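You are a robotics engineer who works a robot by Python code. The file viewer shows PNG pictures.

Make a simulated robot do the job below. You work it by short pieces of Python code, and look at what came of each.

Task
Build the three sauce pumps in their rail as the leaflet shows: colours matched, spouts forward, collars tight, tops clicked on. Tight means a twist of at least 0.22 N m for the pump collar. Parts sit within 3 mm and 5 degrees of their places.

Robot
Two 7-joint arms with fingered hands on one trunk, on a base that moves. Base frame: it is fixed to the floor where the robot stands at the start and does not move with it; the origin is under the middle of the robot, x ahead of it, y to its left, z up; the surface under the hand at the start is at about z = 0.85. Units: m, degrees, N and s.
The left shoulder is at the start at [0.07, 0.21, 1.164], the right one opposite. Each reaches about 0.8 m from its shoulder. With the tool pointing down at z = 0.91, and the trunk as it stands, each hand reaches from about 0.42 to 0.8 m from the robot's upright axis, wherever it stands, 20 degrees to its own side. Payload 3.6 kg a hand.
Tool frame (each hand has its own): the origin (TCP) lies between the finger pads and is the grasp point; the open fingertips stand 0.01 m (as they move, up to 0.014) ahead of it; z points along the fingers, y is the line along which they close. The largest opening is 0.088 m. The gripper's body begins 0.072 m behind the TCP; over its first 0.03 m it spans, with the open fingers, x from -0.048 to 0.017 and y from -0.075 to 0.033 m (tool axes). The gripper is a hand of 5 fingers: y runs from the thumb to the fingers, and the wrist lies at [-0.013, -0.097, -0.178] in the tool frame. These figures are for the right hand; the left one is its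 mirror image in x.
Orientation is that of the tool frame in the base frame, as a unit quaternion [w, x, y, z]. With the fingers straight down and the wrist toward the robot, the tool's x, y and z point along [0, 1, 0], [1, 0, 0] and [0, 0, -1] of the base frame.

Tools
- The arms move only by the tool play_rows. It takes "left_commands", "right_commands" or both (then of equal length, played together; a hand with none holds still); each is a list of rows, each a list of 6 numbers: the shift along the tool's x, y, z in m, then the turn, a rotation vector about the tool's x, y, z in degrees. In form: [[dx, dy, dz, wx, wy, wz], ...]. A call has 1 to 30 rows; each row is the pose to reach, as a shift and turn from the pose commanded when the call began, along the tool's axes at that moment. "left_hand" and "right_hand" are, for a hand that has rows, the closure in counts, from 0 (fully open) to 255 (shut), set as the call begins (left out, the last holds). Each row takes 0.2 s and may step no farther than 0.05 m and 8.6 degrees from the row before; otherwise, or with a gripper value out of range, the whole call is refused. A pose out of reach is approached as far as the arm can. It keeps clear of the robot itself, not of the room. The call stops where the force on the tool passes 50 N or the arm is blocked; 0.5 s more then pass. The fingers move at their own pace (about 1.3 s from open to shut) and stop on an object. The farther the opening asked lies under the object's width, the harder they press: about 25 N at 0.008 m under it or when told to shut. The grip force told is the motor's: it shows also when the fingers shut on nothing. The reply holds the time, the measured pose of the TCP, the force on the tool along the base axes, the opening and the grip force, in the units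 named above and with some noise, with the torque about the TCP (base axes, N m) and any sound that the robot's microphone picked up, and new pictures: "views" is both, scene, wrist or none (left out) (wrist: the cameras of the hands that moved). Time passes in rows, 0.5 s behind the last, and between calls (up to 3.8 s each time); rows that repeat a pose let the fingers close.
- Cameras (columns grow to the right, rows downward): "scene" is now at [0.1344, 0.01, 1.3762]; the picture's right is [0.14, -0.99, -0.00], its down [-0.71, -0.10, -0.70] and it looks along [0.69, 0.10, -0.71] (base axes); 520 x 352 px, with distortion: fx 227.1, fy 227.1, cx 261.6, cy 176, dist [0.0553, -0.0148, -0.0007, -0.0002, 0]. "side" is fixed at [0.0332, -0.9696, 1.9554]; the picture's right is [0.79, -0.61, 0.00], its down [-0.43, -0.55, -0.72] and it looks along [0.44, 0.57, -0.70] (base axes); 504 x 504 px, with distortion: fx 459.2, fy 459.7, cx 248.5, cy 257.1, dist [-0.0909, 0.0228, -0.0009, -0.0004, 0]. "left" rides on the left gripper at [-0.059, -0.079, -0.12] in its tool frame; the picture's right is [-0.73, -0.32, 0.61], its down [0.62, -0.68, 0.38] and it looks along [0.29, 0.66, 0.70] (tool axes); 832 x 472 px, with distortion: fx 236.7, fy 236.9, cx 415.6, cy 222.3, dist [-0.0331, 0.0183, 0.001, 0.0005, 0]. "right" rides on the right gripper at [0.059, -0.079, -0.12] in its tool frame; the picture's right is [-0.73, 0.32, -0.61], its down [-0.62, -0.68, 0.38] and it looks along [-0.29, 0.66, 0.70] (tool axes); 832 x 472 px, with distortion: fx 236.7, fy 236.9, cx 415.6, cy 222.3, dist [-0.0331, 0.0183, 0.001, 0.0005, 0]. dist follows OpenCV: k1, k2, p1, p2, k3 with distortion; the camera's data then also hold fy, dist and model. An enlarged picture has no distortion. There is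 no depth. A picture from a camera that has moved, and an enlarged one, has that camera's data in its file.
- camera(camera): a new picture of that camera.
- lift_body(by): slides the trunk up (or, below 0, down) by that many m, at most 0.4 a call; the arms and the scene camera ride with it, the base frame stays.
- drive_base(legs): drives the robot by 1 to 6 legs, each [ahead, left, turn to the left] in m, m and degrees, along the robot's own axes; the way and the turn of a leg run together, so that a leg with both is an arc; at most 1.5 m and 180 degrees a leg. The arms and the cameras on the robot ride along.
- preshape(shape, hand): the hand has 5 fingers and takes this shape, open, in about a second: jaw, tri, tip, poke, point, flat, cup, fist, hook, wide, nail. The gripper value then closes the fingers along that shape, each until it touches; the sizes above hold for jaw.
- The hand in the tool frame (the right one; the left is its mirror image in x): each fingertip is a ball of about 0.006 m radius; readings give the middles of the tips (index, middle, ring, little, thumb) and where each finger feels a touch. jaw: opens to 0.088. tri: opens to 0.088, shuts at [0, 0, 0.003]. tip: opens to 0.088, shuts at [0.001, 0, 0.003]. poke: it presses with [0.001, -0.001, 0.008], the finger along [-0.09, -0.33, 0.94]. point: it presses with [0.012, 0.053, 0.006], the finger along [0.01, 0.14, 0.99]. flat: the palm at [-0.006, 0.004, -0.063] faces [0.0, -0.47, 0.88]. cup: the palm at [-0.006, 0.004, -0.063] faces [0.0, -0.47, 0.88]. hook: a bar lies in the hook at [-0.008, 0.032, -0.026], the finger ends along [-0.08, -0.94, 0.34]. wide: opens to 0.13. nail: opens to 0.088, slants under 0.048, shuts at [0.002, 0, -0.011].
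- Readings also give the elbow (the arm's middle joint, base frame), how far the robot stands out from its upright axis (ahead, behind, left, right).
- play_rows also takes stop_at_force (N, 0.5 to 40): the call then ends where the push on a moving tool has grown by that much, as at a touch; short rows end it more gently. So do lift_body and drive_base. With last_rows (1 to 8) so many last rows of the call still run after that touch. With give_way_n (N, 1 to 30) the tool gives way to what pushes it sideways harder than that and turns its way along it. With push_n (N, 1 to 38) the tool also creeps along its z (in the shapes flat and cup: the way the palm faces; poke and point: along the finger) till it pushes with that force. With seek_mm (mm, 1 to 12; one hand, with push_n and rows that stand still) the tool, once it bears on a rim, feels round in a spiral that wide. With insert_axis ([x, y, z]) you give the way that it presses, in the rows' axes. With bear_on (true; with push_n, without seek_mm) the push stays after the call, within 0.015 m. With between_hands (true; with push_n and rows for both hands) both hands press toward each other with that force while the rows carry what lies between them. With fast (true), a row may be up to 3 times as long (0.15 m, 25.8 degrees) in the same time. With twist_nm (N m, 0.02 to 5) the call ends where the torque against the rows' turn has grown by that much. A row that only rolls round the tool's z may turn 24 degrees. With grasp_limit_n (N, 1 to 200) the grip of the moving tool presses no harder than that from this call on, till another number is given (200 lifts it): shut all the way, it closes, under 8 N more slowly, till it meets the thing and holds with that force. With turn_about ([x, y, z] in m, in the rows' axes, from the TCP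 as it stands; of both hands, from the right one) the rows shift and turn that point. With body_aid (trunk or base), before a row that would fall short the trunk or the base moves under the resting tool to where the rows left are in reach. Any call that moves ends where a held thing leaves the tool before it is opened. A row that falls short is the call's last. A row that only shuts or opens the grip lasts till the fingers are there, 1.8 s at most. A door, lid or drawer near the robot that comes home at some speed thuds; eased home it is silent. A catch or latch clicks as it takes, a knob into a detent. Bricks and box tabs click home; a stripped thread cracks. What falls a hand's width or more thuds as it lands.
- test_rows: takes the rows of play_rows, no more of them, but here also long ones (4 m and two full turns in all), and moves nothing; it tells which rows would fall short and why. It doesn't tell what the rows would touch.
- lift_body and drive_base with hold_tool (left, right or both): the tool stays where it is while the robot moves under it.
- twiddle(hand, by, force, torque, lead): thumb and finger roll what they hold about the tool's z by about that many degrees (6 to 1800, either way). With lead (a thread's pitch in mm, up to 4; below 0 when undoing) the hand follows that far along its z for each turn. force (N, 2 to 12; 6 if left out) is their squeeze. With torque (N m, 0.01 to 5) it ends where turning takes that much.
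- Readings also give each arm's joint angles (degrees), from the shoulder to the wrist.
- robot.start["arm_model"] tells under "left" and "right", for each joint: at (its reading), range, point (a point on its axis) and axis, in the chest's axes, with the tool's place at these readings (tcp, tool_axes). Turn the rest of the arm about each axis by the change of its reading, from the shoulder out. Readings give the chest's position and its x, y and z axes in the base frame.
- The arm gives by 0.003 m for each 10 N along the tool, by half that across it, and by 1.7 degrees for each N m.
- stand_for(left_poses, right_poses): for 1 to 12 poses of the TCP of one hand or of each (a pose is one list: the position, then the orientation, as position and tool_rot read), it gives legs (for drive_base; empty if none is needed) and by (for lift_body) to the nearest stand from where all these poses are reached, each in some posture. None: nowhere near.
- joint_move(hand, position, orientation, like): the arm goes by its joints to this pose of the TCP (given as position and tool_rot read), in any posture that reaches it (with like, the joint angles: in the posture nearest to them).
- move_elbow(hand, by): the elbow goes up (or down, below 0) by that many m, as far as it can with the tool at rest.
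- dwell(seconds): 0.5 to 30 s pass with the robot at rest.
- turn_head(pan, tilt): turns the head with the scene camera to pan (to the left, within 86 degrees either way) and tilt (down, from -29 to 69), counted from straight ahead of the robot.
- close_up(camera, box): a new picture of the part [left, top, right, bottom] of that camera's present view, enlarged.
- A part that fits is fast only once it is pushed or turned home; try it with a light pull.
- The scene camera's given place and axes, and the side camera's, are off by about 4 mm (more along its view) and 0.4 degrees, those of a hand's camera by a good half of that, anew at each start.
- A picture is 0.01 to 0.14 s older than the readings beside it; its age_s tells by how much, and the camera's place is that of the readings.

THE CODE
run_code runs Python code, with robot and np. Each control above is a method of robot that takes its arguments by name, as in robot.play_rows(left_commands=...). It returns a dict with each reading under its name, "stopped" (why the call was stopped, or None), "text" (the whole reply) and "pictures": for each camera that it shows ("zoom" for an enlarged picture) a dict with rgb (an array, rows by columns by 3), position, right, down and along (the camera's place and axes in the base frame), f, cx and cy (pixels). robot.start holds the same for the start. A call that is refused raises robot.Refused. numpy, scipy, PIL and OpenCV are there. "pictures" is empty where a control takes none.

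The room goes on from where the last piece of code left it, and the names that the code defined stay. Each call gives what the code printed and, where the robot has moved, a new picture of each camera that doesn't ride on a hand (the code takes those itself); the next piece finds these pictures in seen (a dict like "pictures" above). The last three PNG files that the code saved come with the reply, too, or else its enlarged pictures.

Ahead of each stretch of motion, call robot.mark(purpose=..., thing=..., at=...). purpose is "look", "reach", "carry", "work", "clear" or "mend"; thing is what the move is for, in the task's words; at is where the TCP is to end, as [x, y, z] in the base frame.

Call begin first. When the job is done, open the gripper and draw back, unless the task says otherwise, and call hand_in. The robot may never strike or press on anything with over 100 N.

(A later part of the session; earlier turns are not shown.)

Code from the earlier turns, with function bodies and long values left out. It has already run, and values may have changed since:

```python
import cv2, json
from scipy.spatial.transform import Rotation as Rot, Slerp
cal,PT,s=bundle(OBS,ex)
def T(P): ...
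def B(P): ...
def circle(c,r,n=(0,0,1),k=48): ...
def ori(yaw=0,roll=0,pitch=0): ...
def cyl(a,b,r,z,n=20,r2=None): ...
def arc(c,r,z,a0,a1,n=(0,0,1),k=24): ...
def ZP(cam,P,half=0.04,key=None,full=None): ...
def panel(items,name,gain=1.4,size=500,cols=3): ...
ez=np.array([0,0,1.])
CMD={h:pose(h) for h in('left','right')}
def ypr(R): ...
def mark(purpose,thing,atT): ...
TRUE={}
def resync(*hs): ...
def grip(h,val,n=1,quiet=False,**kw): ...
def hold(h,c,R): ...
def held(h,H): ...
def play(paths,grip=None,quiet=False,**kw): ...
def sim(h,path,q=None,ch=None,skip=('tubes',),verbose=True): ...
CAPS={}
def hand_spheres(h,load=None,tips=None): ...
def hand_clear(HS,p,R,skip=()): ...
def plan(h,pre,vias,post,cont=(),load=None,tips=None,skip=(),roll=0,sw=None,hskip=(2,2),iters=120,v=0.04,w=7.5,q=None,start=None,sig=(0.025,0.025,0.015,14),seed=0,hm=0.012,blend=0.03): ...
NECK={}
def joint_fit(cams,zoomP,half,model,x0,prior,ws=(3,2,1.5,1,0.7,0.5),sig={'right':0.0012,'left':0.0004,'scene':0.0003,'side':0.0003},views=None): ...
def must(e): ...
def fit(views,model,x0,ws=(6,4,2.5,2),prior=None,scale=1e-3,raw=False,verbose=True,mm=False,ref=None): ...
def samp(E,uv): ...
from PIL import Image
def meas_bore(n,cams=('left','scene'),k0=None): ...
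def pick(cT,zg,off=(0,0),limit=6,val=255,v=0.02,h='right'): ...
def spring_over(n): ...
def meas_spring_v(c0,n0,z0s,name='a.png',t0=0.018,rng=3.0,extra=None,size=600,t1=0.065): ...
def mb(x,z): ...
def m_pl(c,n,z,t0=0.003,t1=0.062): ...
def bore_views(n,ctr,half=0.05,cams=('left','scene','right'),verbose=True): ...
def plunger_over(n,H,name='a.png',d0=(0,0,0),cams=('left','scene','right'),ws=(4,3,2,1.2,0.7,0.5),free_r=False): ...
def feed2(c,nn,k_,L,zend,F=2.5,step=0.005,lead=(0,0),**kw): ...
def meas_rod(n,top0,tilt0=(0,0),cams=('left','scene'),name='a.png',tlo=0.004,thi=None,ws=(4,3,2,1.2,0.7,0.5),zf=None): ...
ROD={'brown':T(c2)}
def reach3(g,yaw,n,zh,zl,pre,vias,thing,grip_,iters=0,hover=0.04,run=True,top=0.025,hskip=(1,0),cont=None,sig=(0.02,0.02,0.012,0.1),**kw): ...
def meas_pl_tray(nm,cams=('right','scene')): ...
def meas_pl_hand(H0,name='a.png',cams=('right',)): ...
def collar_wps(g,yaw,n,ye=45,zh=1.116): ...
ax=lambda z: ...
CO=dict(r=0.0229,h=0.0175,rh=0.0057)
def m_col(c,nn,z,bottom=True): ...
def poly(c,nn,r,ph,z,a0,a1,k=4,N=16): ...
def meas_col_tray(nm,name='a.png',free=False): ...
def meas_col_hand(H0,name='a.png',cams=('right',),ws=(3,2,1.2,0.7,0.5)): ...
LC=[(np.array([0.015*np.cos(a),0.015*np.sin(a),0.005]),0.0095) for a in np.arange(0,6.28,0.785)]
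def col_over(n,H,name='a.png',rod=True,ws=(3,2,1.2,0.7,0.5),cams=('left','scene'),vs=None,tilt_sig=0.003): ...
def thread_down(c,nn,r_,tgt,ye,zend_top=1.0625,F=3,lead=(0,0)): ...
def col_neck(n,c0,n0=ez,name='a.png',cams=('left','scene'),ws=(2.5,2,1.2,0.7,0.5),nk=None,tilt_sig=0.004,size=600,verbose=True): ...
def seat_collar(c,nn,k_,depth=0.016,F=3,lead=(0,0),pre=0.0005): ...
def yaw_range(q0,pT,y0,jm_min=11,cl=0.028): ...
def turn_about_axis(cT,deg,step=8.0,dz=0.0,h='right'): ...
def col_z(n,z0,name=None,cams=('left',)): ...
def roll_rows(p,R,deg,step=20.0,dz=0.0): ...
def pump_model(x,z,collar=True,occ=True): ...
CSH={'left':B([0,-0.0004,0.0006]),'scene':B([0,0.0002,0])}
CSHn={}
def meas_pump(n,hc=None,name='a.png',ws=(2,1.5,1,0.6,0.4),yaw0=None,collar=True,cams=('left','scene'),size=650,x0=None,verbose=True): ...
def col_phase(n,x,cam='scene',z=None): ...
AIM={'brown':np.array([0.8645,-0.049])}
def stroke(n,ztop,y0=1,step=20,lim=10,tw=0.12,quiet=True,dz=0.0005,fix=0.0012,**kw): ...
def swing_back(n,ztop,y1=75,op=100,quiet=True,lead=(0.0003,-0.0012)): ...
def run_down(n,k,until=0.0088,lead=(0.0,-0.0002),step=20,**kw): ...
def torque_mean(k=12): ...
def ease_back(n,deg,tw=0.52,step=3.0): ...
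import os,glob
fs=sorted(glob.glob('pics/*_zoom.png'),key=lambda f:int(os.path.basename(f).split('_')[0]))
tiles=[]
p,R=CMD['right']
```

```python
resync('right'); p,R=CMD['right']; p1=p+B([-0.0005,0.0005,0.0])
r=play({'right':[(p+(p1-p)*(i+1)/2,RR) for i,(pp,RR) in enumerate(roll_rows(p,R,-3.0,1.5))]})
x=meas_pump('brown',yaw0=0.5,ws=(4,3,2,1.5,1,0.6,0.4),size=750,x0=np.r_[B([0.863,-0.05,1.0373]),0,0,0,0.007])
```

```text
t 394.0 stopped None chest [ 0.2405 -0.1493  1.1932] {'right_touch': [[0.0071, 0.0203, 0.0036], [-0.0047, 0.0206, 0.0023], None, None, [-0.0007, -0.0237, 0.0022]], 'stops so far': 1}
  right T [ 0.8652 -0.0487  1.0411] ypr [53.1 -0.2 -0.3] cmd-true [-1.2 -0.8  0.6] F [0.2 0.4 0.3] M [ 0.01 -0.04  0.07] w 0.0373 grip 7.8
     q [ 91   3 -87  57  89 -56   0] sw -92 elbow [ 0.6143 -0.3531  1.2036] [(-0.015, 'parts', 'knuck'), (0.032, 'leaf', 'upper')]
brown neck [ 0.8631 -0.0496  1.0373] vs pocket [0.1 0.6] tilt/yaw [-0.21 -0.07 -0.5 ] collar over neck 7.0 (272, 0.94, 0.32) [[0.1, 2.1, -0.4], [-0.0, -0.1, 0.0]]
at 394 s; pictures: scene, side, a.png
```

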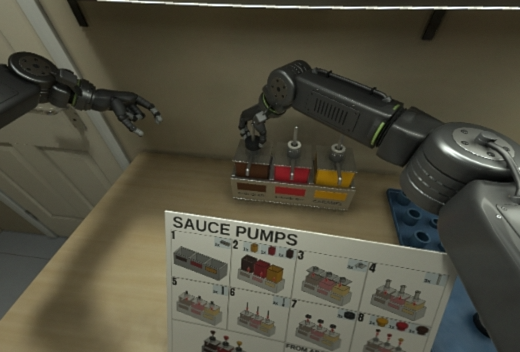

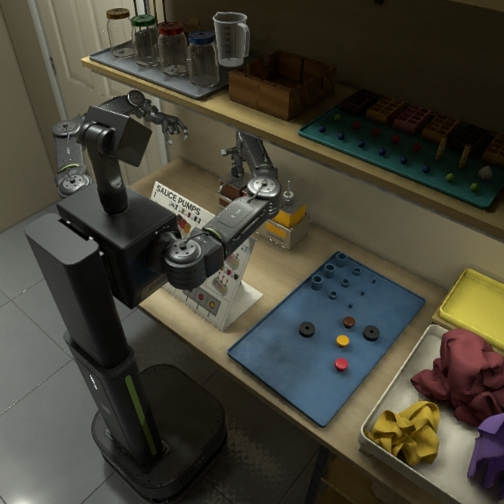

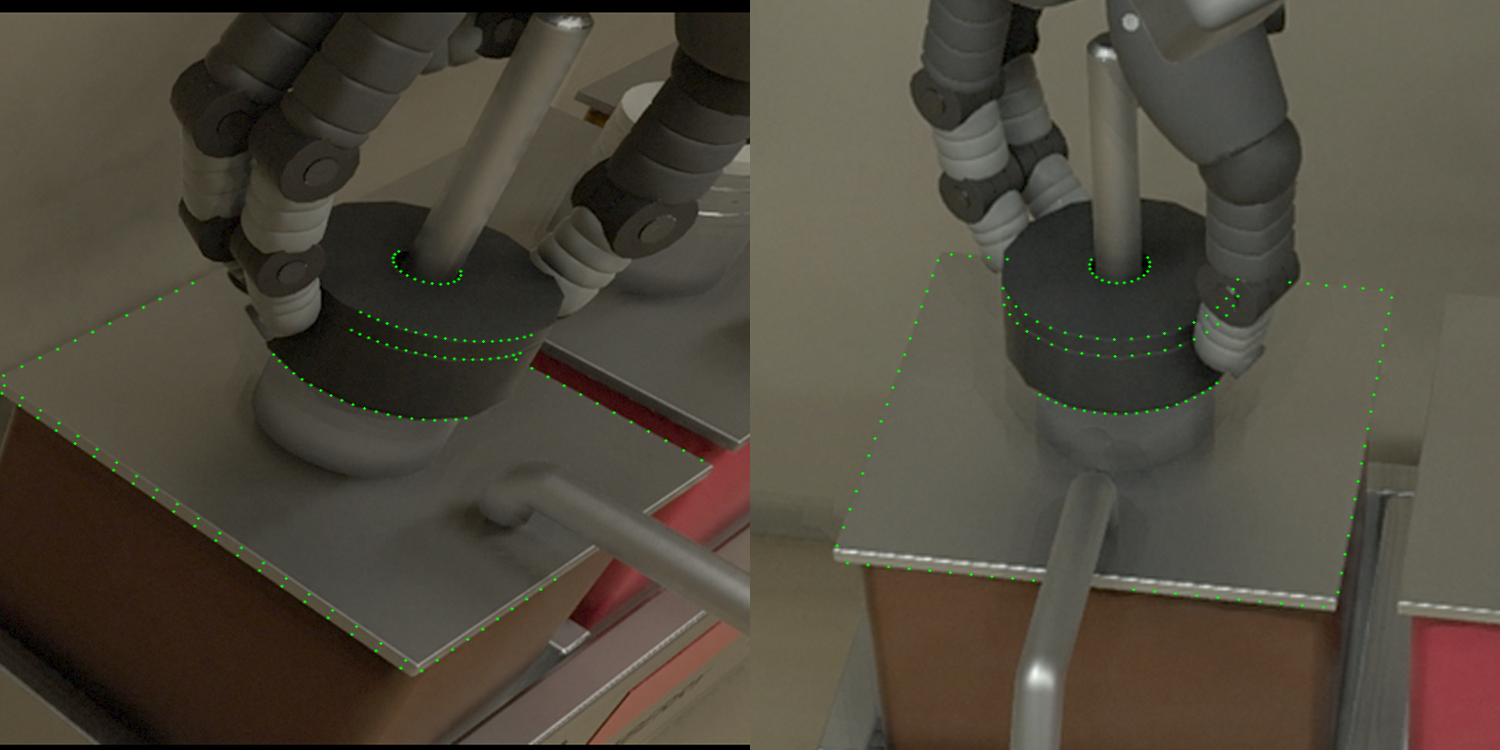

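```python
mark('clear','collar of the chocolate pump',T(CMD['right'][0])); r=grip('right',85,quiet=True)
x=meas_pump('brown',size=600); NECK['brown']=np.r_[T(x[:3])[:2],1.0373]
CAPS['Pbrown']=(*NECK['brown'][:2],1.0,1.0443-0.0234*0.6,0.0234); CAPS['Rbrown']=(*NECK['brown'][:2],1.04,1.091,0.0047)
p,R=TRUE['right']; p=T(p)
pre=[(p+[0,0,0.035],ori(47)),(np.r_[p[:2]+[0,-0.003],1.108],ori(38)),(np.r_[p[:2]+[-0.02,-0.04],1.116],ori(30))]
for nm in('cB','cC'):
  g=np.r_[T(PT[nm])[:2],0.871]
  for yaw in (-10,10,30,50):
    print(nm,yaw); PR,e=reach3(g,yaw,'red',1.116,1.05,pre,[[0.79,-0.27,1.09,25],[0.70,-0.48,1.01,0.5*25+0.5*yaw]],'collar',85,run=False,hskip=(0,0),hover=0.028,top=0.04,cont=collar_wps(g,yaw,'red')[:-1],skip=('parts','cB','cC'))
```

```text
brown neck [ 0.8631 -0.0496  1.0373] vs pocket [0.1 0.6] tilt/yaw [-0.19 -0.12 -0.49] collar over neck 7.13 (269, 0.96, 0.37) [[0.3, 1.9, 0.4], [-0.0, -0.1, 0.0]]
cB -10
  plan right rows 21 arm (0.034, 'shelf', 'wrist', 16) hand (0.003, 'Rred') jm 6 J4 minJ2 2 err 0.0 dq 13 end sw 78 [  90  115 -118  135   41  -43   50] vias [[0.79, -0.27, 1.09, 25.0], [0.7, -0.48, 1.01, 7.5]]
cB 10
  plan right rows 21 arm (0.034, 'shelf', 'wrist', 16) hand (0.003, 'Rred') jm 13 J4 minJ2 2 err 0.0 dq 13 end sw 76 [  89  115 -114  129   67  -33   10] vias [[0.79, -0.27, 1.09, 25.0], [0.7, -0.48, 1.01, 17.5]]
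cB 30
  plan right rows 21 arm (0.034, 'shelf', 'wrist', 16) hand (0.003, 'Rred') jm 17 J6 minJ2 2 err 0.0 dq 13 end sw 76 [  89  113 -113  122   97  -36  -32] vias [[0.79, -0.27, 1.09, 25.0], [0.7, -0.48, 1.01, 27.5]]
cB 50
  plan right rows 21 arm (0.034, 'shelf', 'wrist', 16) hand (0.003, 'Rred') jm 17 J6 minJ2 2 err 0.0 dq 13 end sw 76 [  89  108 -112  114  116  -46  -62] vias [[0.79, -0.27, 1.09, 25.0], [0.7, -0.48, 1.01, 37.5]]
cC -10
  plan right rows 23 arm (0.034, 'shelf', 'wrist', 18) hand (0.004, 'Rred') jm 16 J6 minJ2 2 err 0.0 dq 13 end sw 74 [  89   96 -111   91   84  -32    8] vias [[0.79, -0.27, 1.09, 25.0], [0.7, -0.48, 1.01, 7.5]]
cC 10
  plan right rows 23 arm (0.034, 'shelf', 'wrist', 18) hand (0.004, 'Rred') jm 17 J6 minJ2 2 err 0.0 dq 13 end sw 72 [  90   93 -112   82  117  -36  -38] vias [[0.79, -0.27, 1.09, 25.0], [0.7, -0.48, 1.01, 17.5]]
cC 30
  plan right rows 23 arm (0.006, 'tub', 'wrist', 0) hand (0.004, 'Rred') jm 17 J6 minJ2 2 err 0.0 dq 13 end sw 70 [  86   88 -110   70  136  -49  -71] vias [[0.79, -0.27, 1.09, 25.0], [0.7, -0.48, 1.01, 27.5]]
cC 50
  plan right rows 23 arm (-0.015, 'tub', 'wrist', 0) hand (0.004, 'Rred') jm 13 J6 minJ2 2 err 0.0 dq 13 end sw 69 [  80   80 -104   56  143  -66  -93] vias [[0.79, -0.27, 1.09, 25.0], [0.7, -0.48, 1.01, 37.5]]
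at 396 s; pictures: scene, side, a.png
```

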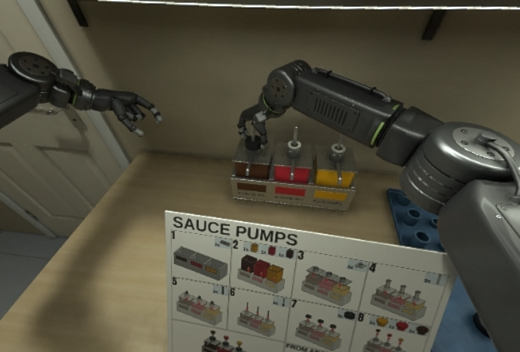

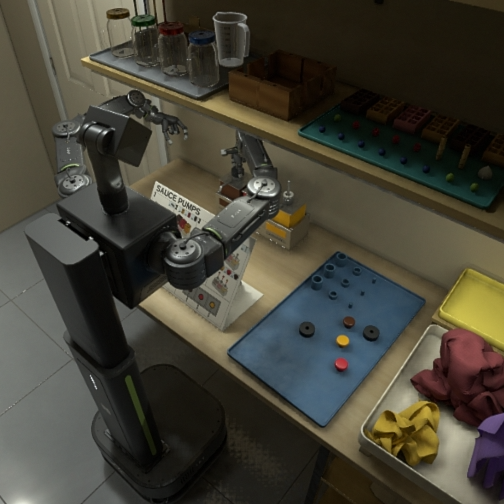

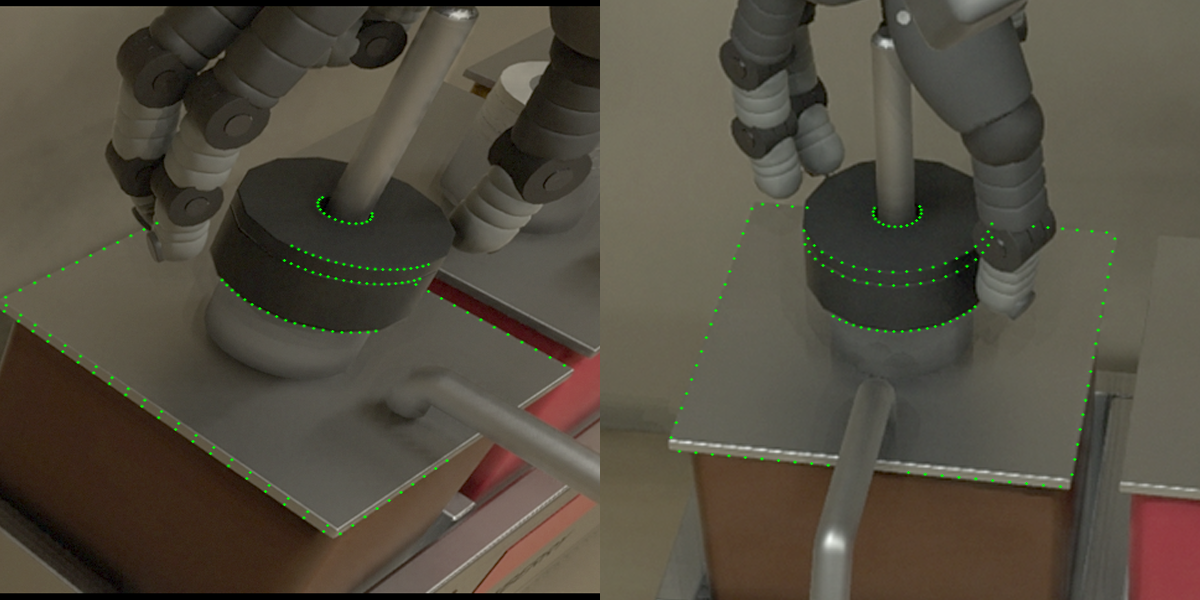

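```python
pre=[(p+[0,0,0.035],ori(47)),(np.r_[p[:2]+[0,-0.002],1.108],ori(40)),(np.r_[p[:2]+[-0.03,-0.035],1.117],ori(34))]
g=np.r_[T(PT['cB'])[:2],0.871]; yaw=28
PR,e=reach3(g,yaw,'red',1.116,1.05,pre,[[0.775,-0.24,1.105,28],[0.695,-0.47,1.015,28]],'collar for the strawberry pump',85,run=False,hskip=(0,0),hover=0.028,top=0.04,cont=collar_wps(g,yaw,'red')[:-1],skip=('parts','cB'))
for pp,R in PR: print(T(pp),np.round(ypr(R),1),hand_clear(hand_spheres('right'),pp,R,('cB',)))
```

```text
plan right rows 21 arm (0.034, 'shelf', 'wrist', 16) hand (0.008, 'Pbrown') jm 16 J6 minJ2 2 err 0.0 dq 13 end sw 76 [  88  113 -113  122   95  -35  -29] vias [[0.775, -0.24, 1.105, 28.0], [0.695, -0.47, 1.015, 28.0]]
[ 0.8657 -0.0486  1.0618] [49.5 -0.  -0.1] (0.013740473261111195, 'Pbrown')
[ 0.8651 -0.0505  1.0971] [42.4  0.   0. ] (0.02309780185643018, 'Rbrown')
[ 0.8477 -0.0704  1.1134] [36.4  0.   0. ] (0.009002670669723042, 'Rbrown')
[ 0.828  -0.1033  1.1155] [33.2  0.   0. ] (0.024770855847959593, 'Rbrown')
[ 0.8139 -0.1398  1.1127] [31.8  0.   0. ] (0.02770510617461193, 'Rred')
[ 0.7997 -0.1762  1.1099] [30.4  0.   0. ] (0.021214565816864626, 'Rred')
[ 0.7856 -0.2127  1.1071] [29.  0.  0.] (0.048222766511654316, 'Rred')
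[ 0.772  -0.2487  1.1012] [28.  0.  0.] (0.05125601623934142, 'Ryellow')
[ 0.7598 -0.2836  1.088 ] [28.  0.  0.] (0.048854030218790964, 'Ryellow')
[ 0.7477 -0.3184  1.0743] [28.  0.  0.] (0.0444701050380945, 'spyellow0')
[ 0.7356 -0.3532  1.0607] [28.  0.  0.] (0.05716630717135574, 'spyellow0')
[ 0.7235 -0.388   1.0471] [28.  0.  0.] (0.07599404889944, 'jars')
[ 0.7114 -0.4228  1.0335] [28.  0.  0.] (0.10213308353218217, 'jars')
[ 0.6991 -0.4574  1.0198] [28.  0.  0.] (0.12374834809521179, 'h0')
[ 0.6764 -0.4836  1.0047] [28.  0.  0.] (0.10356545667240272, 'h0')
[ 0.6473 -0.5047  0.9886] [28.  0.  0.] (0.09361905952199637, 'h0')
[ 0.6183 -0.5259  0.9725] [28.  0.  0.] (0.09623558217887124, 'h0')
[ 0.5893 -0.547   0.9564] [28.  0.  0.] (0.08517142857142829, 'table')
[ 0.563  -0.5662  0.9381] [28.  0.  0.] (0.06690059865739323, 'table')
[ 0.5579 -0.5699  0.9127] [28.  0.  0.] (0.04151428571428579, 'table')
[ 0.5579 -0.5699  0.899 ] [28.  0.  0.] (0.0278, 'table')
at 396 s; pictures: none, as the robot has not moved
```

```python
must(e); mark('reach','collar for the strawberry pump',g); play({'right':PR})
def meas_col_tray(nm,name='a.png'):
    c0=PT[nm].copy(); z=ZP('right',c0,0.04)
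    m=lambda x,zz:[circle(x,CO['rh'],ez,30),arc(x,CO['r'],zz,75,250,ez,40),arc(x-CO['h']*ez,CO['r'],zz,-70,55,ez,24)]
    x=fit([z],m,c0,ws=(4,3,2,1.2,0.7),mm=True,verbose=False,prior=lambda x:[(x[2]-0.873)/0.0005])
    print(nm,T(x),fit.q,'tool',np.round(TRUE['right'][1].T@(x-TRUE['right'][0])*1000,1))
    panel([(z,c0-0.005*ez,0.04,(lambda zc:m(x,zc)))],name,size=600,gain=1.7); return x
c=meas_col_tray('cB')
```

```text
t 401.4 stopped None chest [ 0.2413 -0.1502  1.196 ] {'stops so far': 1}
  right T [ 0.5565 -0.5676  0.8965] ypr [27.9  0.1 -0.2] cmd-true [ 1.4 -2.2  2.5] F [ 0.  -0.3 -0.8] M [ 0.    0.01 -0.02] w 0.0589 grip 0.0
     q [  90  114 -115  123   93  -34  -28] sw -76 elbow [ 0.2044 -0.6534  1.1869] [(0.056, 'parts', 'knuck'), (0.068, 'table', 'knuck')]
cB [ 0.5584 -0.5693  0.8725] (93, 0.98, 0.28) tool [-2.4  0.9 23.9]
at 401 s; pictures: scene, side, a.png
```

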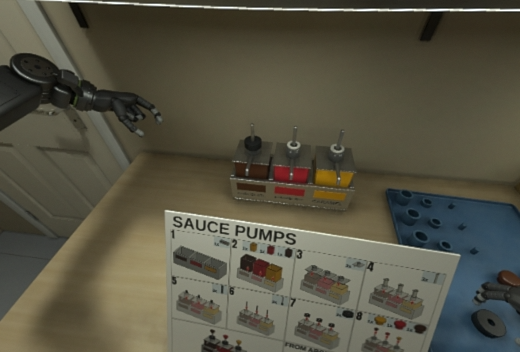

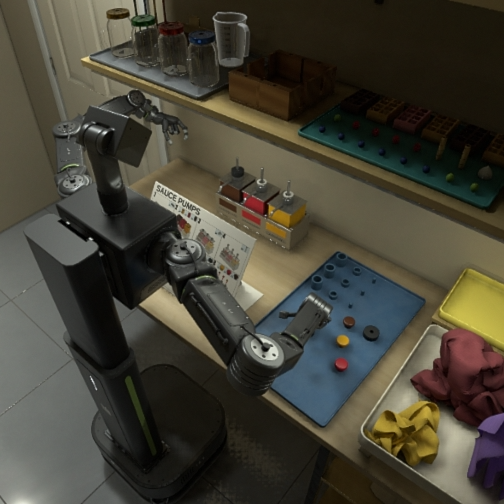

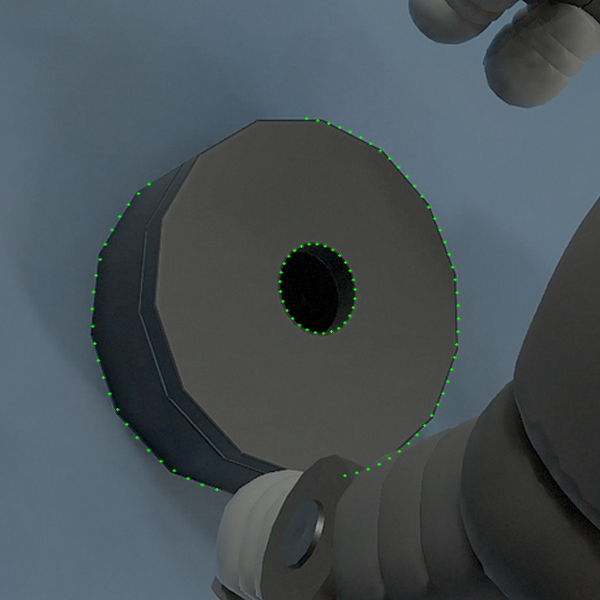

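```python
r=pick(T(c)+[-0.0008,0,0],0.870,off=(0.0003,0),limit=10); CAPS.pop('cB')
HC_=hold('right',c,np.eye(3)); HC_=meas_col_hand((np.array([0.0003,0.0,HC_[0][2]]),HC_[1]))
p,R=TRUE['right']; g=T(p); resync('right'); pk=ROD['red'][:2]; ye=50; y=ypr(R)[0]
PR,e=plan('right',[(g+[0,0,0.025],ori(y)),(g+[0.006,0.004,0.05],ori(y))],[[0.70,-0.47,1.03,30],[0.785,-0.30,1.10,36]],[(np.r_[pk+[-0.032,-0.034],1.118],ori(ye-6)),(np.r_[pk+[0,0.001],1.118],ori(ye))],cont=[(np.r_[pk,1.05],ori(ye+18))],load=LC,hskip=(2,1),iters=0,blend=0.02,skip=('parts',))
for pp,R in PR: print(T(pp),np.round(ypr(R),1),hand_clear(hand_spheres('right',LC),pp,R))
```

```text
t 403.8 stopped None chest [ 0.2413 -0.1503  1.196 ] {'left_mean force': [-0.11, 0.15, -0.11], 'right_mean force': [0.12, -0.07, 0.06], 'right_touch': [[0.007, 0.0227, 0.003], [-0.0057, 0.0217, 0.0029], None, None, [0.0016, -0.0227, 0.0021]], 'stops so far': 1}
  right T [ 0.5585 -0.5708  0.8702] ypr [27.8  0.1 -0.2] cmd-true [-0.7  1.2 -0.2] F [0.2 0.2 0.1] M [-0.    0.03 -0.01] w 0.0394 grip 9.8
     q [  88  111 -119  120   93  -29  -29] sw -72 elbow [ 0.2206 -0.659   1.1873] [(0.031, 'parts', 'knuck'), (0.042, 'table', 'knuck')]
collar top in tool [ 0.9  1.5 -3. ] tilt [ 0.46 -0.78] (76, 1.0, 0.2)
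  plan right rows 17 arm (0.032, 'shelf', 'wrist', 15) hand (0.008, 'Rred') jm 19 J4 minJ2 18 err 0.0 dq 9 end sw 89 [100  20 -88  69  98 -61  -1] vias [[0.7, -0.47, 1.03, 30.0], [0.785, -0.3, 1.1, 36.0]]
[ 0.5593 -0.5703  0.8905] [27.8  0.  -0.1] (0.015948832740083803, 'table')
[ 0.5715 -0.5618  0.9246] [28.  0.  0.] (0.050121118328981425, 'table')
[ 0.5977 -0.5431  0.9471] [28.4  0.   0. ] (0.07255040349152182, 'table')
[ 0.6246 -0.5239  0.9688] [28.8  0.   0. ] (0.09434572487405997, 'table')
[ 0.6515 -0.5047  0.9906] [29.2  0.   0. ] (0.09776038999275152, 'h0')
[ 0.6783 -0.4855  1.0124] [29.7  0.   0. ] (0.10918465751072748, 'h0')
[ 0.7027 -0.4628  1.0322] [30.3  0.   0. ] (0.12653908354298096, 'h0')
[ 0.7198 -0.4303  1.0463] [31.4  0.   0. ] (0.11159280925830611, 'jars')
[ 0.7365 -0.3971  1.06  ] [32.6  0.   0. ] (0.0865099623439978, 'jars')
[ 0.7531 -0.3639  1.0737] [33.7  0.   0. ] (0.07067227425678715, 'jars')
[ 0.7697 -0.3306  1.0874] [34.9  0.   0. ] (0.06027860122406859, 'Ryellow')
[ 0.7861 -0.2969  1.0998] [36.4  0.   0. ] (0.037356613913957774, 'Ryellow')
[ 0.8015 -0.2612  1.1065] [38.9  0.   0. ] (0.030238701531560476, 'Ryellow')
[ 0.8168 -0.2253  1.1125] [41.6  0.   0. ] (0.03653980017737127, 'Ryellow')
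[ 0.8342 -0.1905  1.1175] [44.7  0.   0. ] (0.016799701261942093, 'Rred')
[ 0.8534 -0.1679  1.118 ] [48.2  0.   0. ] (0.007889693368233868, 'Rred')
[ 0.8628 -0.1576  1.118 ] [50.  0.  0.] (0.01187909936351028, 'Rred')
at 404 s; pictures: scene, side, a.png
```

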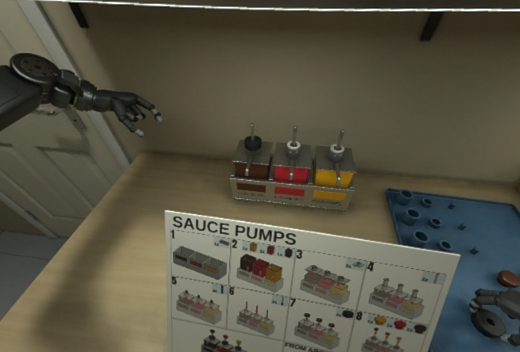

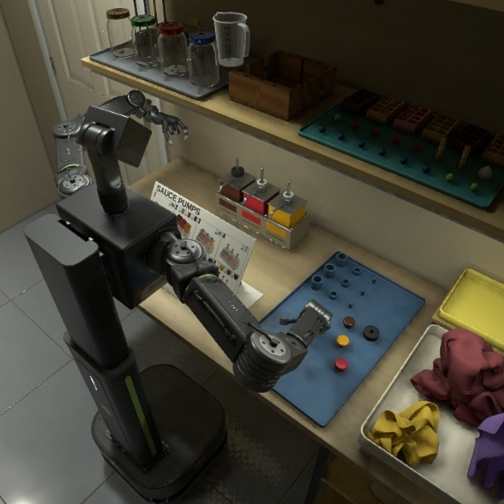

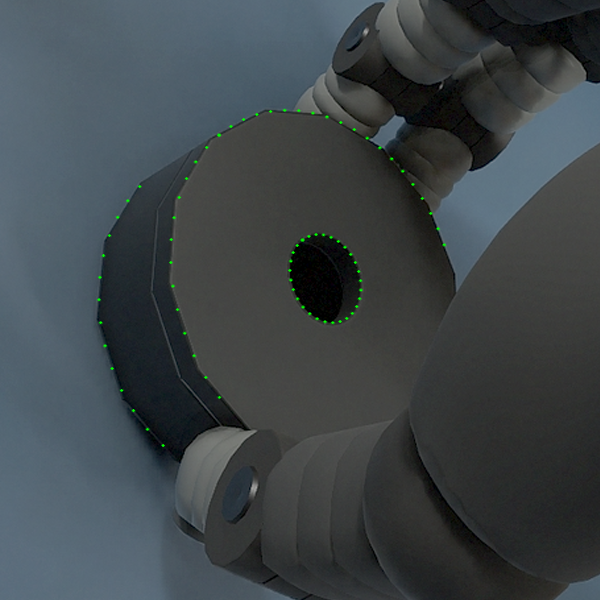

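```python
must(e); mark('carry','collar onto the strawberry pump',np.r_[pk,1.049]); play({'right':PR})
HC_=meas_col_hand(HC_,name=None)
c,nn,r_,k0=col_over('red',HC_)
```

```text
t 408.0 stopped None chest [ 0.243  -0.1505  1.1956] {'right_touch': [[0.006, 0.0218, 0.003], [-0.0061, 0.0205, 0.0032], None, None, [0.0007, -0.0216, 0.0021]], 'stops so far': 1}
  right T [ 0.8629 -0.1566  1.1167] ypr [50.1  0.2  0.3] cmd-true [-0.1 -1.   1.3] F [1.2 0.  1. ] M [-0.01  0.02 -0.01] w 0.039 grip 10.2
     q [100  20 -88  69  97 -62   0] sw -89 elbow [ 0.6003 -0.4438  1.2475] [(0.031, 'shelf', 'wrist'), (0.045, 'led', 'link4')]
collar top in tool [ 1.1  1.4 -2.7] tilt [ 1.12 -0.14] (77, 0.99, 0.29)
collar top [ 0.8613 -0.1553  1.1204] vs held [-1.7 -0.5  1. ] tilt [1.29 0.38] hole-rod [-1.9  3.4 25.1] rod-bore [0.7 0.3] (178, 0.98, 0.21)
at 408 s; pictures: scene, side, a.png
```

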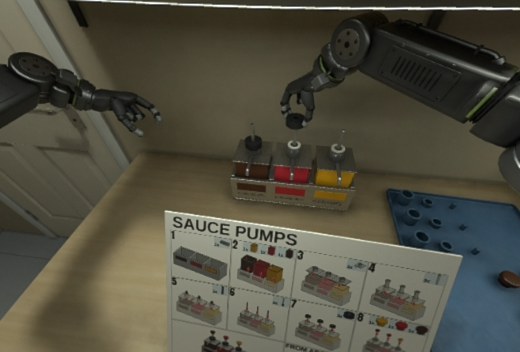

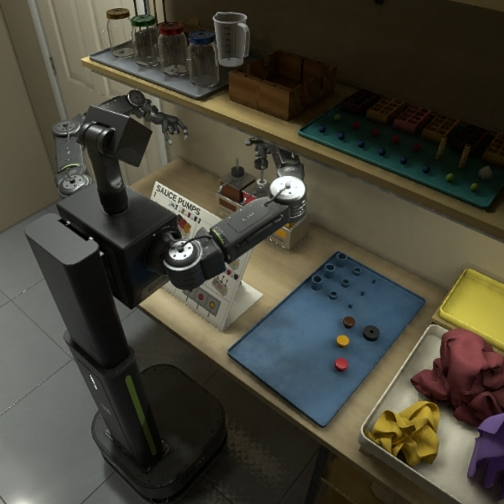

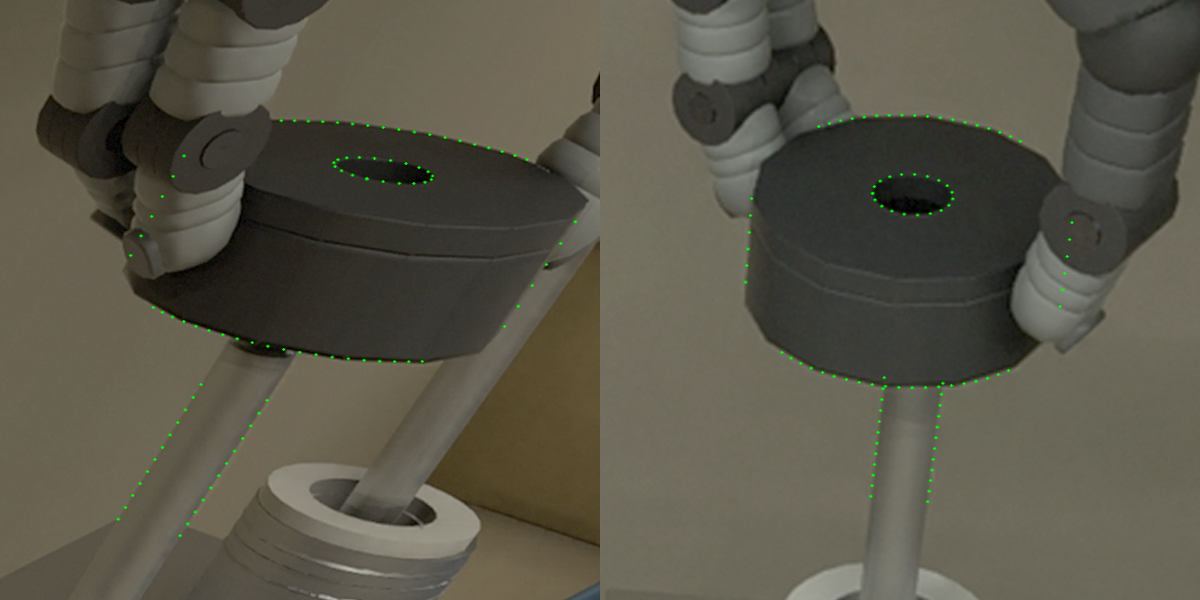

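```python
r,HC_=thread_down(c,nn,r_,NECK['red'][:2]+[0,-0.0005],72)
c0,Rh=held('right',HC_)
c,nn,k_=col_neck('red',c0,Rh[:,2],ws=(3,2.5,2,1.2,0.7,0.5))
```

```text
sim right rows 13 worst (0.037, 'shelf', 'wrist', 0) jmargin 16.8 J6 minJ2 18 err 0.0 end q [ 91  18 -83  60 107 -64 -34] sw -96 elbow [ 0.609  -0.429   1.2032]
t 411.7 stopped None chest [ 0.2433 -0.1504  1.1956] {'right_touch': [[0.0069, 0.0214, 0.0027], [-0.006, 0.0204, 0.0033], None, None, [0.0009, -0.0222, 0.0023]], 'stops so far': 1}
  right T [ 0.8647 -0.1587  1.0598] ypr [72.  -0.7 -0.9] cmd-true [ 0.4 -1.9 -0.9] F [-0.1  0.2 -0.2] M [ 0.02 -0.01 -0.03] w 0.039 grip 9.7
     q [ 90  18 -81  62 105 -65 -33] sw -97 elbow [ 0.6077 -0.435   1.2022] [(0.002, 'parts', 'knuck'), (0.04, 'leaf', 'upper')]
collar top [ 0.8646 -0.1599  1.0631] tilt [-1.32  4.08] bottom-neck [ 1.04 -2.06  7.79] neck [ 0.864  -0.1591  1.0373] (182, 0.9, 0.28) [[0.2, -0.1, 0.4], [-0.1, 0.1, -0.1]]
at 412 s; pictures: scene, side, a.png
```

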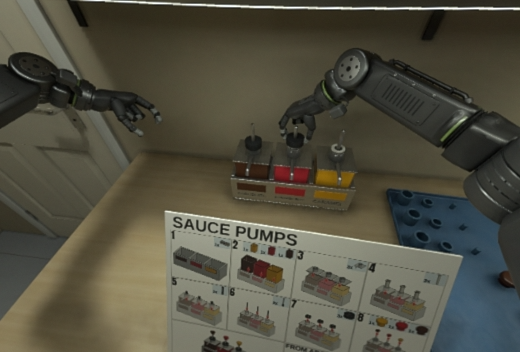

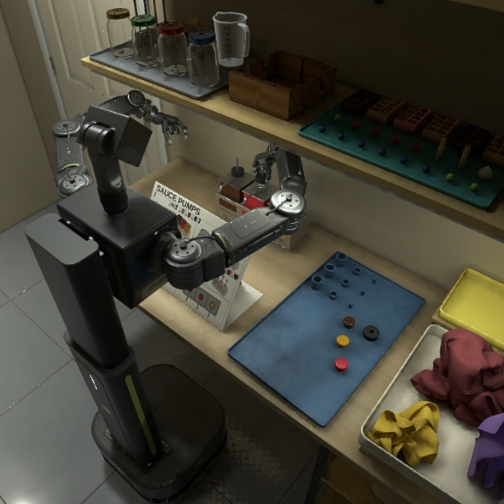

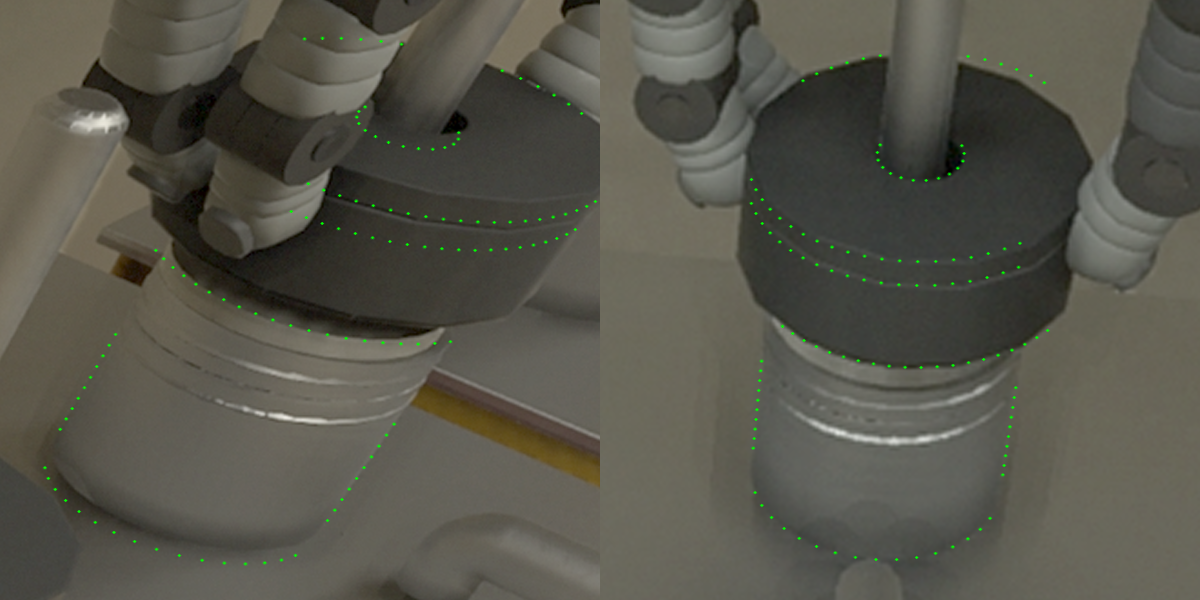

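```python
def col_neck(n,c0,n0=ez,name='a.png',cams=('left','scene'),ws=(2,1.5,1.0,0.7,0.5),nk=None,tilt_sig=0.002,size=600):
    nk=B(NECK[n] if nk is None else nk)
    def X(x): return x[:3],Rot.from_rotvec([x[3]*10,x[4]*10,0]).as_matrix()@n0
    zb=c0[2]-CO['h']
    def m(x,z):
        c,nn=X(x); k_=np.r_[x[5:7],nk[2]]; rr=CO['r']
        a0,a1=(0,75) if z['cam']=='left' else (-75,45)
        L=[arc(c,rr,z,a0,a1,nn,20),arc(c-0.004*nn,rr,z,a0,a1,nn,20),arc(c-CO['h']*nn,rr,z,-40,55,nn,20),arc(c,rr,z,135,165,nn,6),arc(c,CO['rh'],z,-60,110,nn,14)]
        if z['cam']!='left': L+=[arc(c,rr,z,195,235,nn,8)]
        top=min(zb-0.012,1.026)
        L+=cyl(np.r_[k_[:2],max(top,1.015)],np.r_[k_[:2],1.010],0.018,z,12)+[arc(np.r_[k_[:2],1.0066],0.018,z,-70,70,k=12)]
        return L
    v0=[ZP(cm,np.array([c0,nk-0.03*ez]),0.032) for cm in cams]; best=None
    for dzl in (0,0.001):
      for dz in (0,0.0015):
        vs=[dict(z) for z in v0]
        for z in vs: z['position']=np.array(z['position'])-CSHn.get(n,CSH)[z['cam']]-(dzl*ez if z['cam']=='left' else 0)
        x,vs,mf,d=joint_fit(list(cams),None,0,m,np.r_[c0+dz*ez,0,0,nk[:2]],lambda x:np.r_[x[3:5]/tilt_sig,(x[5:7]-nk[:2])/0.001],ws=ws,views=vs,sig={'left':0.0008,'scene':0.0003})
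        sc=fit.q[0]*fit.q[1]
        if best is None or sc>best[0]: best=(sc,x,vs,mf,d,fit.q)
    sc,x,vs,mf,d,q=best
    c,nn=X(x); k_=np.r_[x[5:7],nk[2]]; bot=c-CO['h']*nn
    print('collar top',T(c),'tilt',np.round(np.degrees(T(nn)[:2]),2),'bottom-neck',np.round(T(bot-k_)*1000,2),'neck',T(k_),q,np.round(T(d)*1000,1).tolist())
    if name: panel([(z,(c+k_)/2-0.012*ez,0.042,mf) for z in vs],name,size=size,gain=1.8)
    return c,nn,k_
HC2=meas_col_hand(HC_,name=None); c0,Rh=held('right',HC2); print(T(c0))
c,nn,k_=col_neck('red',c0+B([-0.0015,-0.0005,0.0005]),Rh[:,2])
```

```text
collar top in tool [ 1.4  0.9 -3.5] tilt [-1.5  -0.03] (68, 0.97, 0.34)
[ 0.8636 -0.1575  1.0632]
collar top [ 0.8639 -0.1599  1.0631] tilt [-0.91 -0.27] bottom-neck [ 0.77 -0.52  7.75] neck [ 0.8634 -0.1593  1.0373] (215, 0.94, 0.26) [[0.2, -0.6, 1.1], [-0.0, 0.1, -0.1]]
at 412 s; pictures: a.png
```

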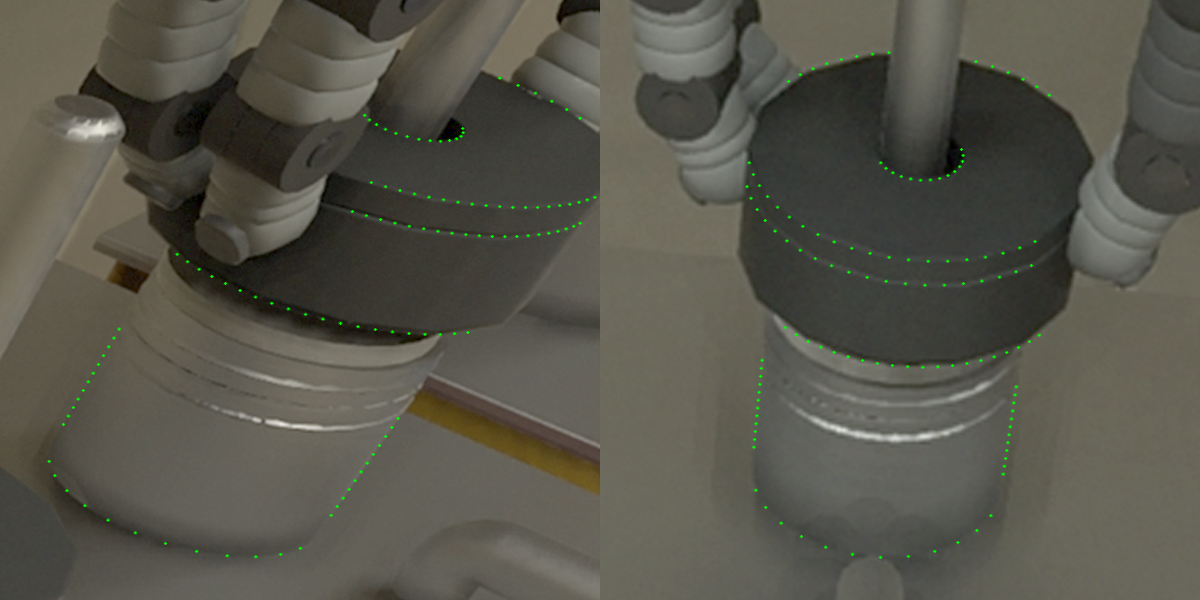

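```python
r,HC_=seat_collar(c,nn,k_,depth=0.017)
c0,Rh=held('right',HC_)
c,nn,k_=col_neck('red',c0,Rh[:,2])
```

```text
t 413.9 stopped stopped in row 7 (right hand): the force on the tool changed by as much as was asked; the commanded pose now lies on the row's line, as far along as the tool got chest [ 0.2418 -0.1492  1.1934] {'right_touch': [[0.0072, 0.0219, 0.0029], [-0.006, 0.0212, 0.0037], None, None, [0.0006, -0.0222, 0.0016]], 'stops so far': 1, 'stopped in row 7 (right hand)': "the force on the tool changed by as much as was asked; the commanded pose now lies on the row's line, as far along as the tool got"}
  right T [ 0.8641 -0.1603  1.0496] ypr [71.9 -0.  -0.5] cmd-true [0. 0. 0.] F [-1.  -0.3  1.3] M [ 0.01 -0.03  0.  ] w 0.0386 grip 9.7
     q [ 90  18 -83  60 106 -64 -34] sw -96 elbow [ 0.6078 -0.4342  1.1973] [(-0.007, 'parts', 'knuck'), (0.037, 'leaf', 'upper')]
collar top [ 0.8635 -0.16    1.0527] tilt [-0.06  0.04] bottom-neck [ 0.26 -0.06 -2.67] neck [ 0.8633 -0.1599  1.0373] (227, 0.93, 0.32) [[0.3, -0.6, 1.3], [-0.0, 0.1, -0.1]]
at 414 s; pictures: scene, side, a.png
```

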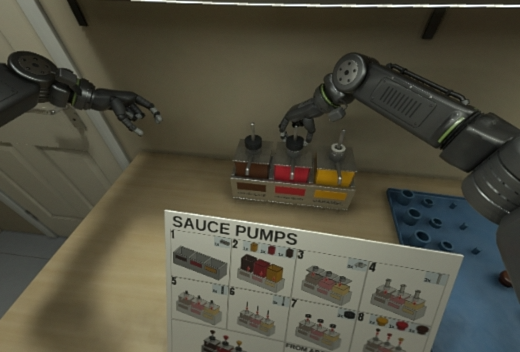

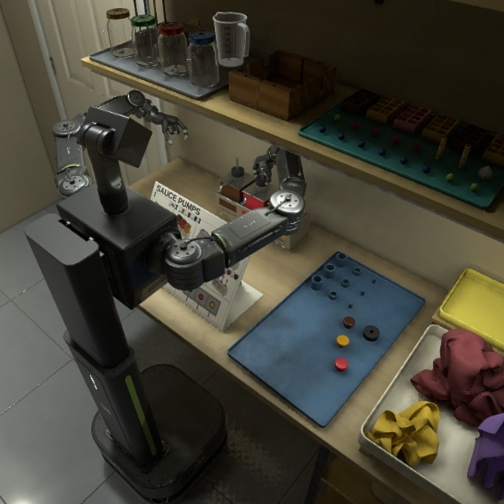

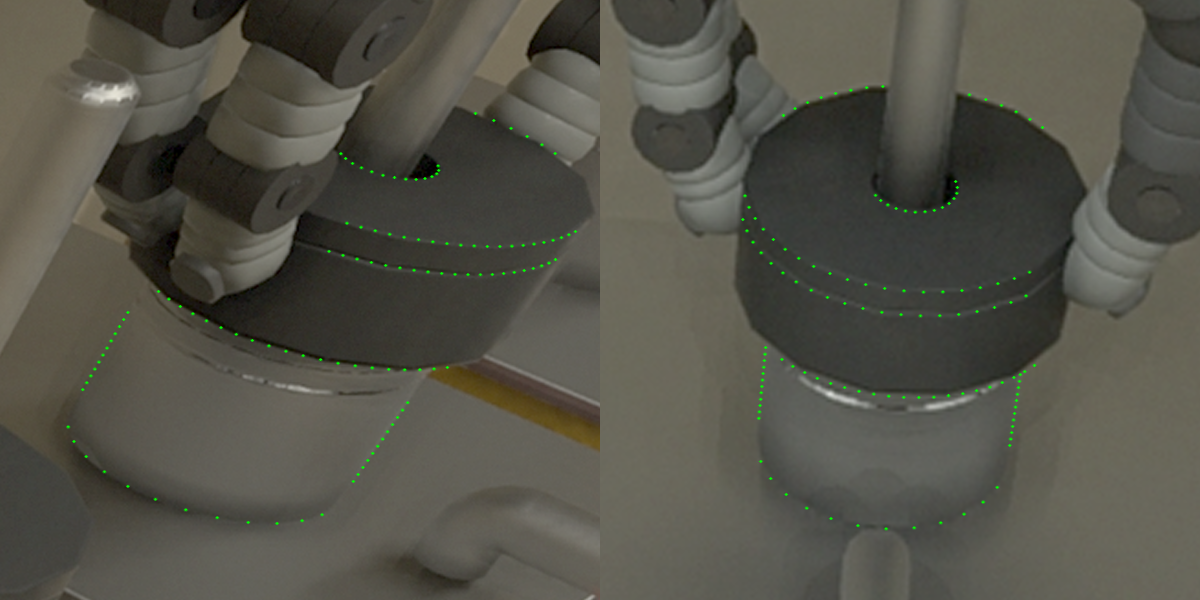

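```python
mark('work','collar of the strawberry pump',np.r_[T(k_)[:2],1.042])
resync('right'); p,R=CMD['right']; path=roll_rows(p,R,0-ypr(R)[0],12)
q,W=sim('right',path,skip=('parts',))
r=play({'right':path},push_n=3,twist_nm=0.15)
AIM['red']=np.array([0.8638,-0.1597]); CSHn['red']['left']=B([0.001,-0.0005,0.0015])
r=swing_back('red',1.0521,y1=76,lead=(0,-0.0002),quiet=False)
x=meas_pump('red',hc=0.0149,x0=np.r_[k_,0,0,0,0.0149],ws=(3,2,1.5,1,0.6,0.4))
```

```text
sim right rows 6 worst (0.047, 'leaf', 'upper', 0) jmargin 14.3 J6 minJ2 16 err 0.0 end q [ 103   16 -104   80   70  -67   71] sw -74 elbow [ 0.6037 -0.4156  1.2576]
t 415.7 stopped None chest [ 0.2413 -0.1492  1.1935] {'right_touch': [[0.0057, 0.0224, 0.003], [-0.0062, 0.0204, 0.0023], None, None, [0.0004, -0.0237, 0.0023]], 'stops so far': 1}
  right T [ 0.8629 -0.162   1.049 ] ypr [ 0.4  0.4 -0.2] cmd-true [0. 0. 0.] F [-0.8 -0.7  3.6] M [0.01 0.01 0.06] w 0.0376 grip 9.7
     q [100  16 -99  81  66 -70  70] sw -79 elbow [ 0.6047 -0.4242  1.2432] [(-0.007, 'parts', 'knuck'), (0.066, 'leaf', 'upper')]
t 418.1 stopped None chest [ 0.242  -0.1493  1.1934] {'stops so far': 1}
  right T [ 0.8652 -0.1574  1.0497] ypr [76.   0.2 -0.5] cmd-true [-1.4 -2.5 -0.4] F [-0.2 -0.7 -1. ] M [ 0.   -0.04  0.02] w 0.0539 grip 0.0
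     q [ 89  16 -80  57 107 -68 -39] sw -99 elbow [ 0.6087 -0.4232  1.1931] [(-0.007, 'parts', 'knuck'), (0.03, 'leaf', 'upper')]
red neck [ 0.8639 -0.159   1.0373] vs pocket [1.1 1.5] tilt/yaw [-0.25 -0.07 -1.55] collar over neck 15.39 (262, 0.94, 0.41) [[0.8, 0.2, -0.6], [-0.0, 0.0, -0.0]]
at 418 s; pictures: scene, side, a.png
```

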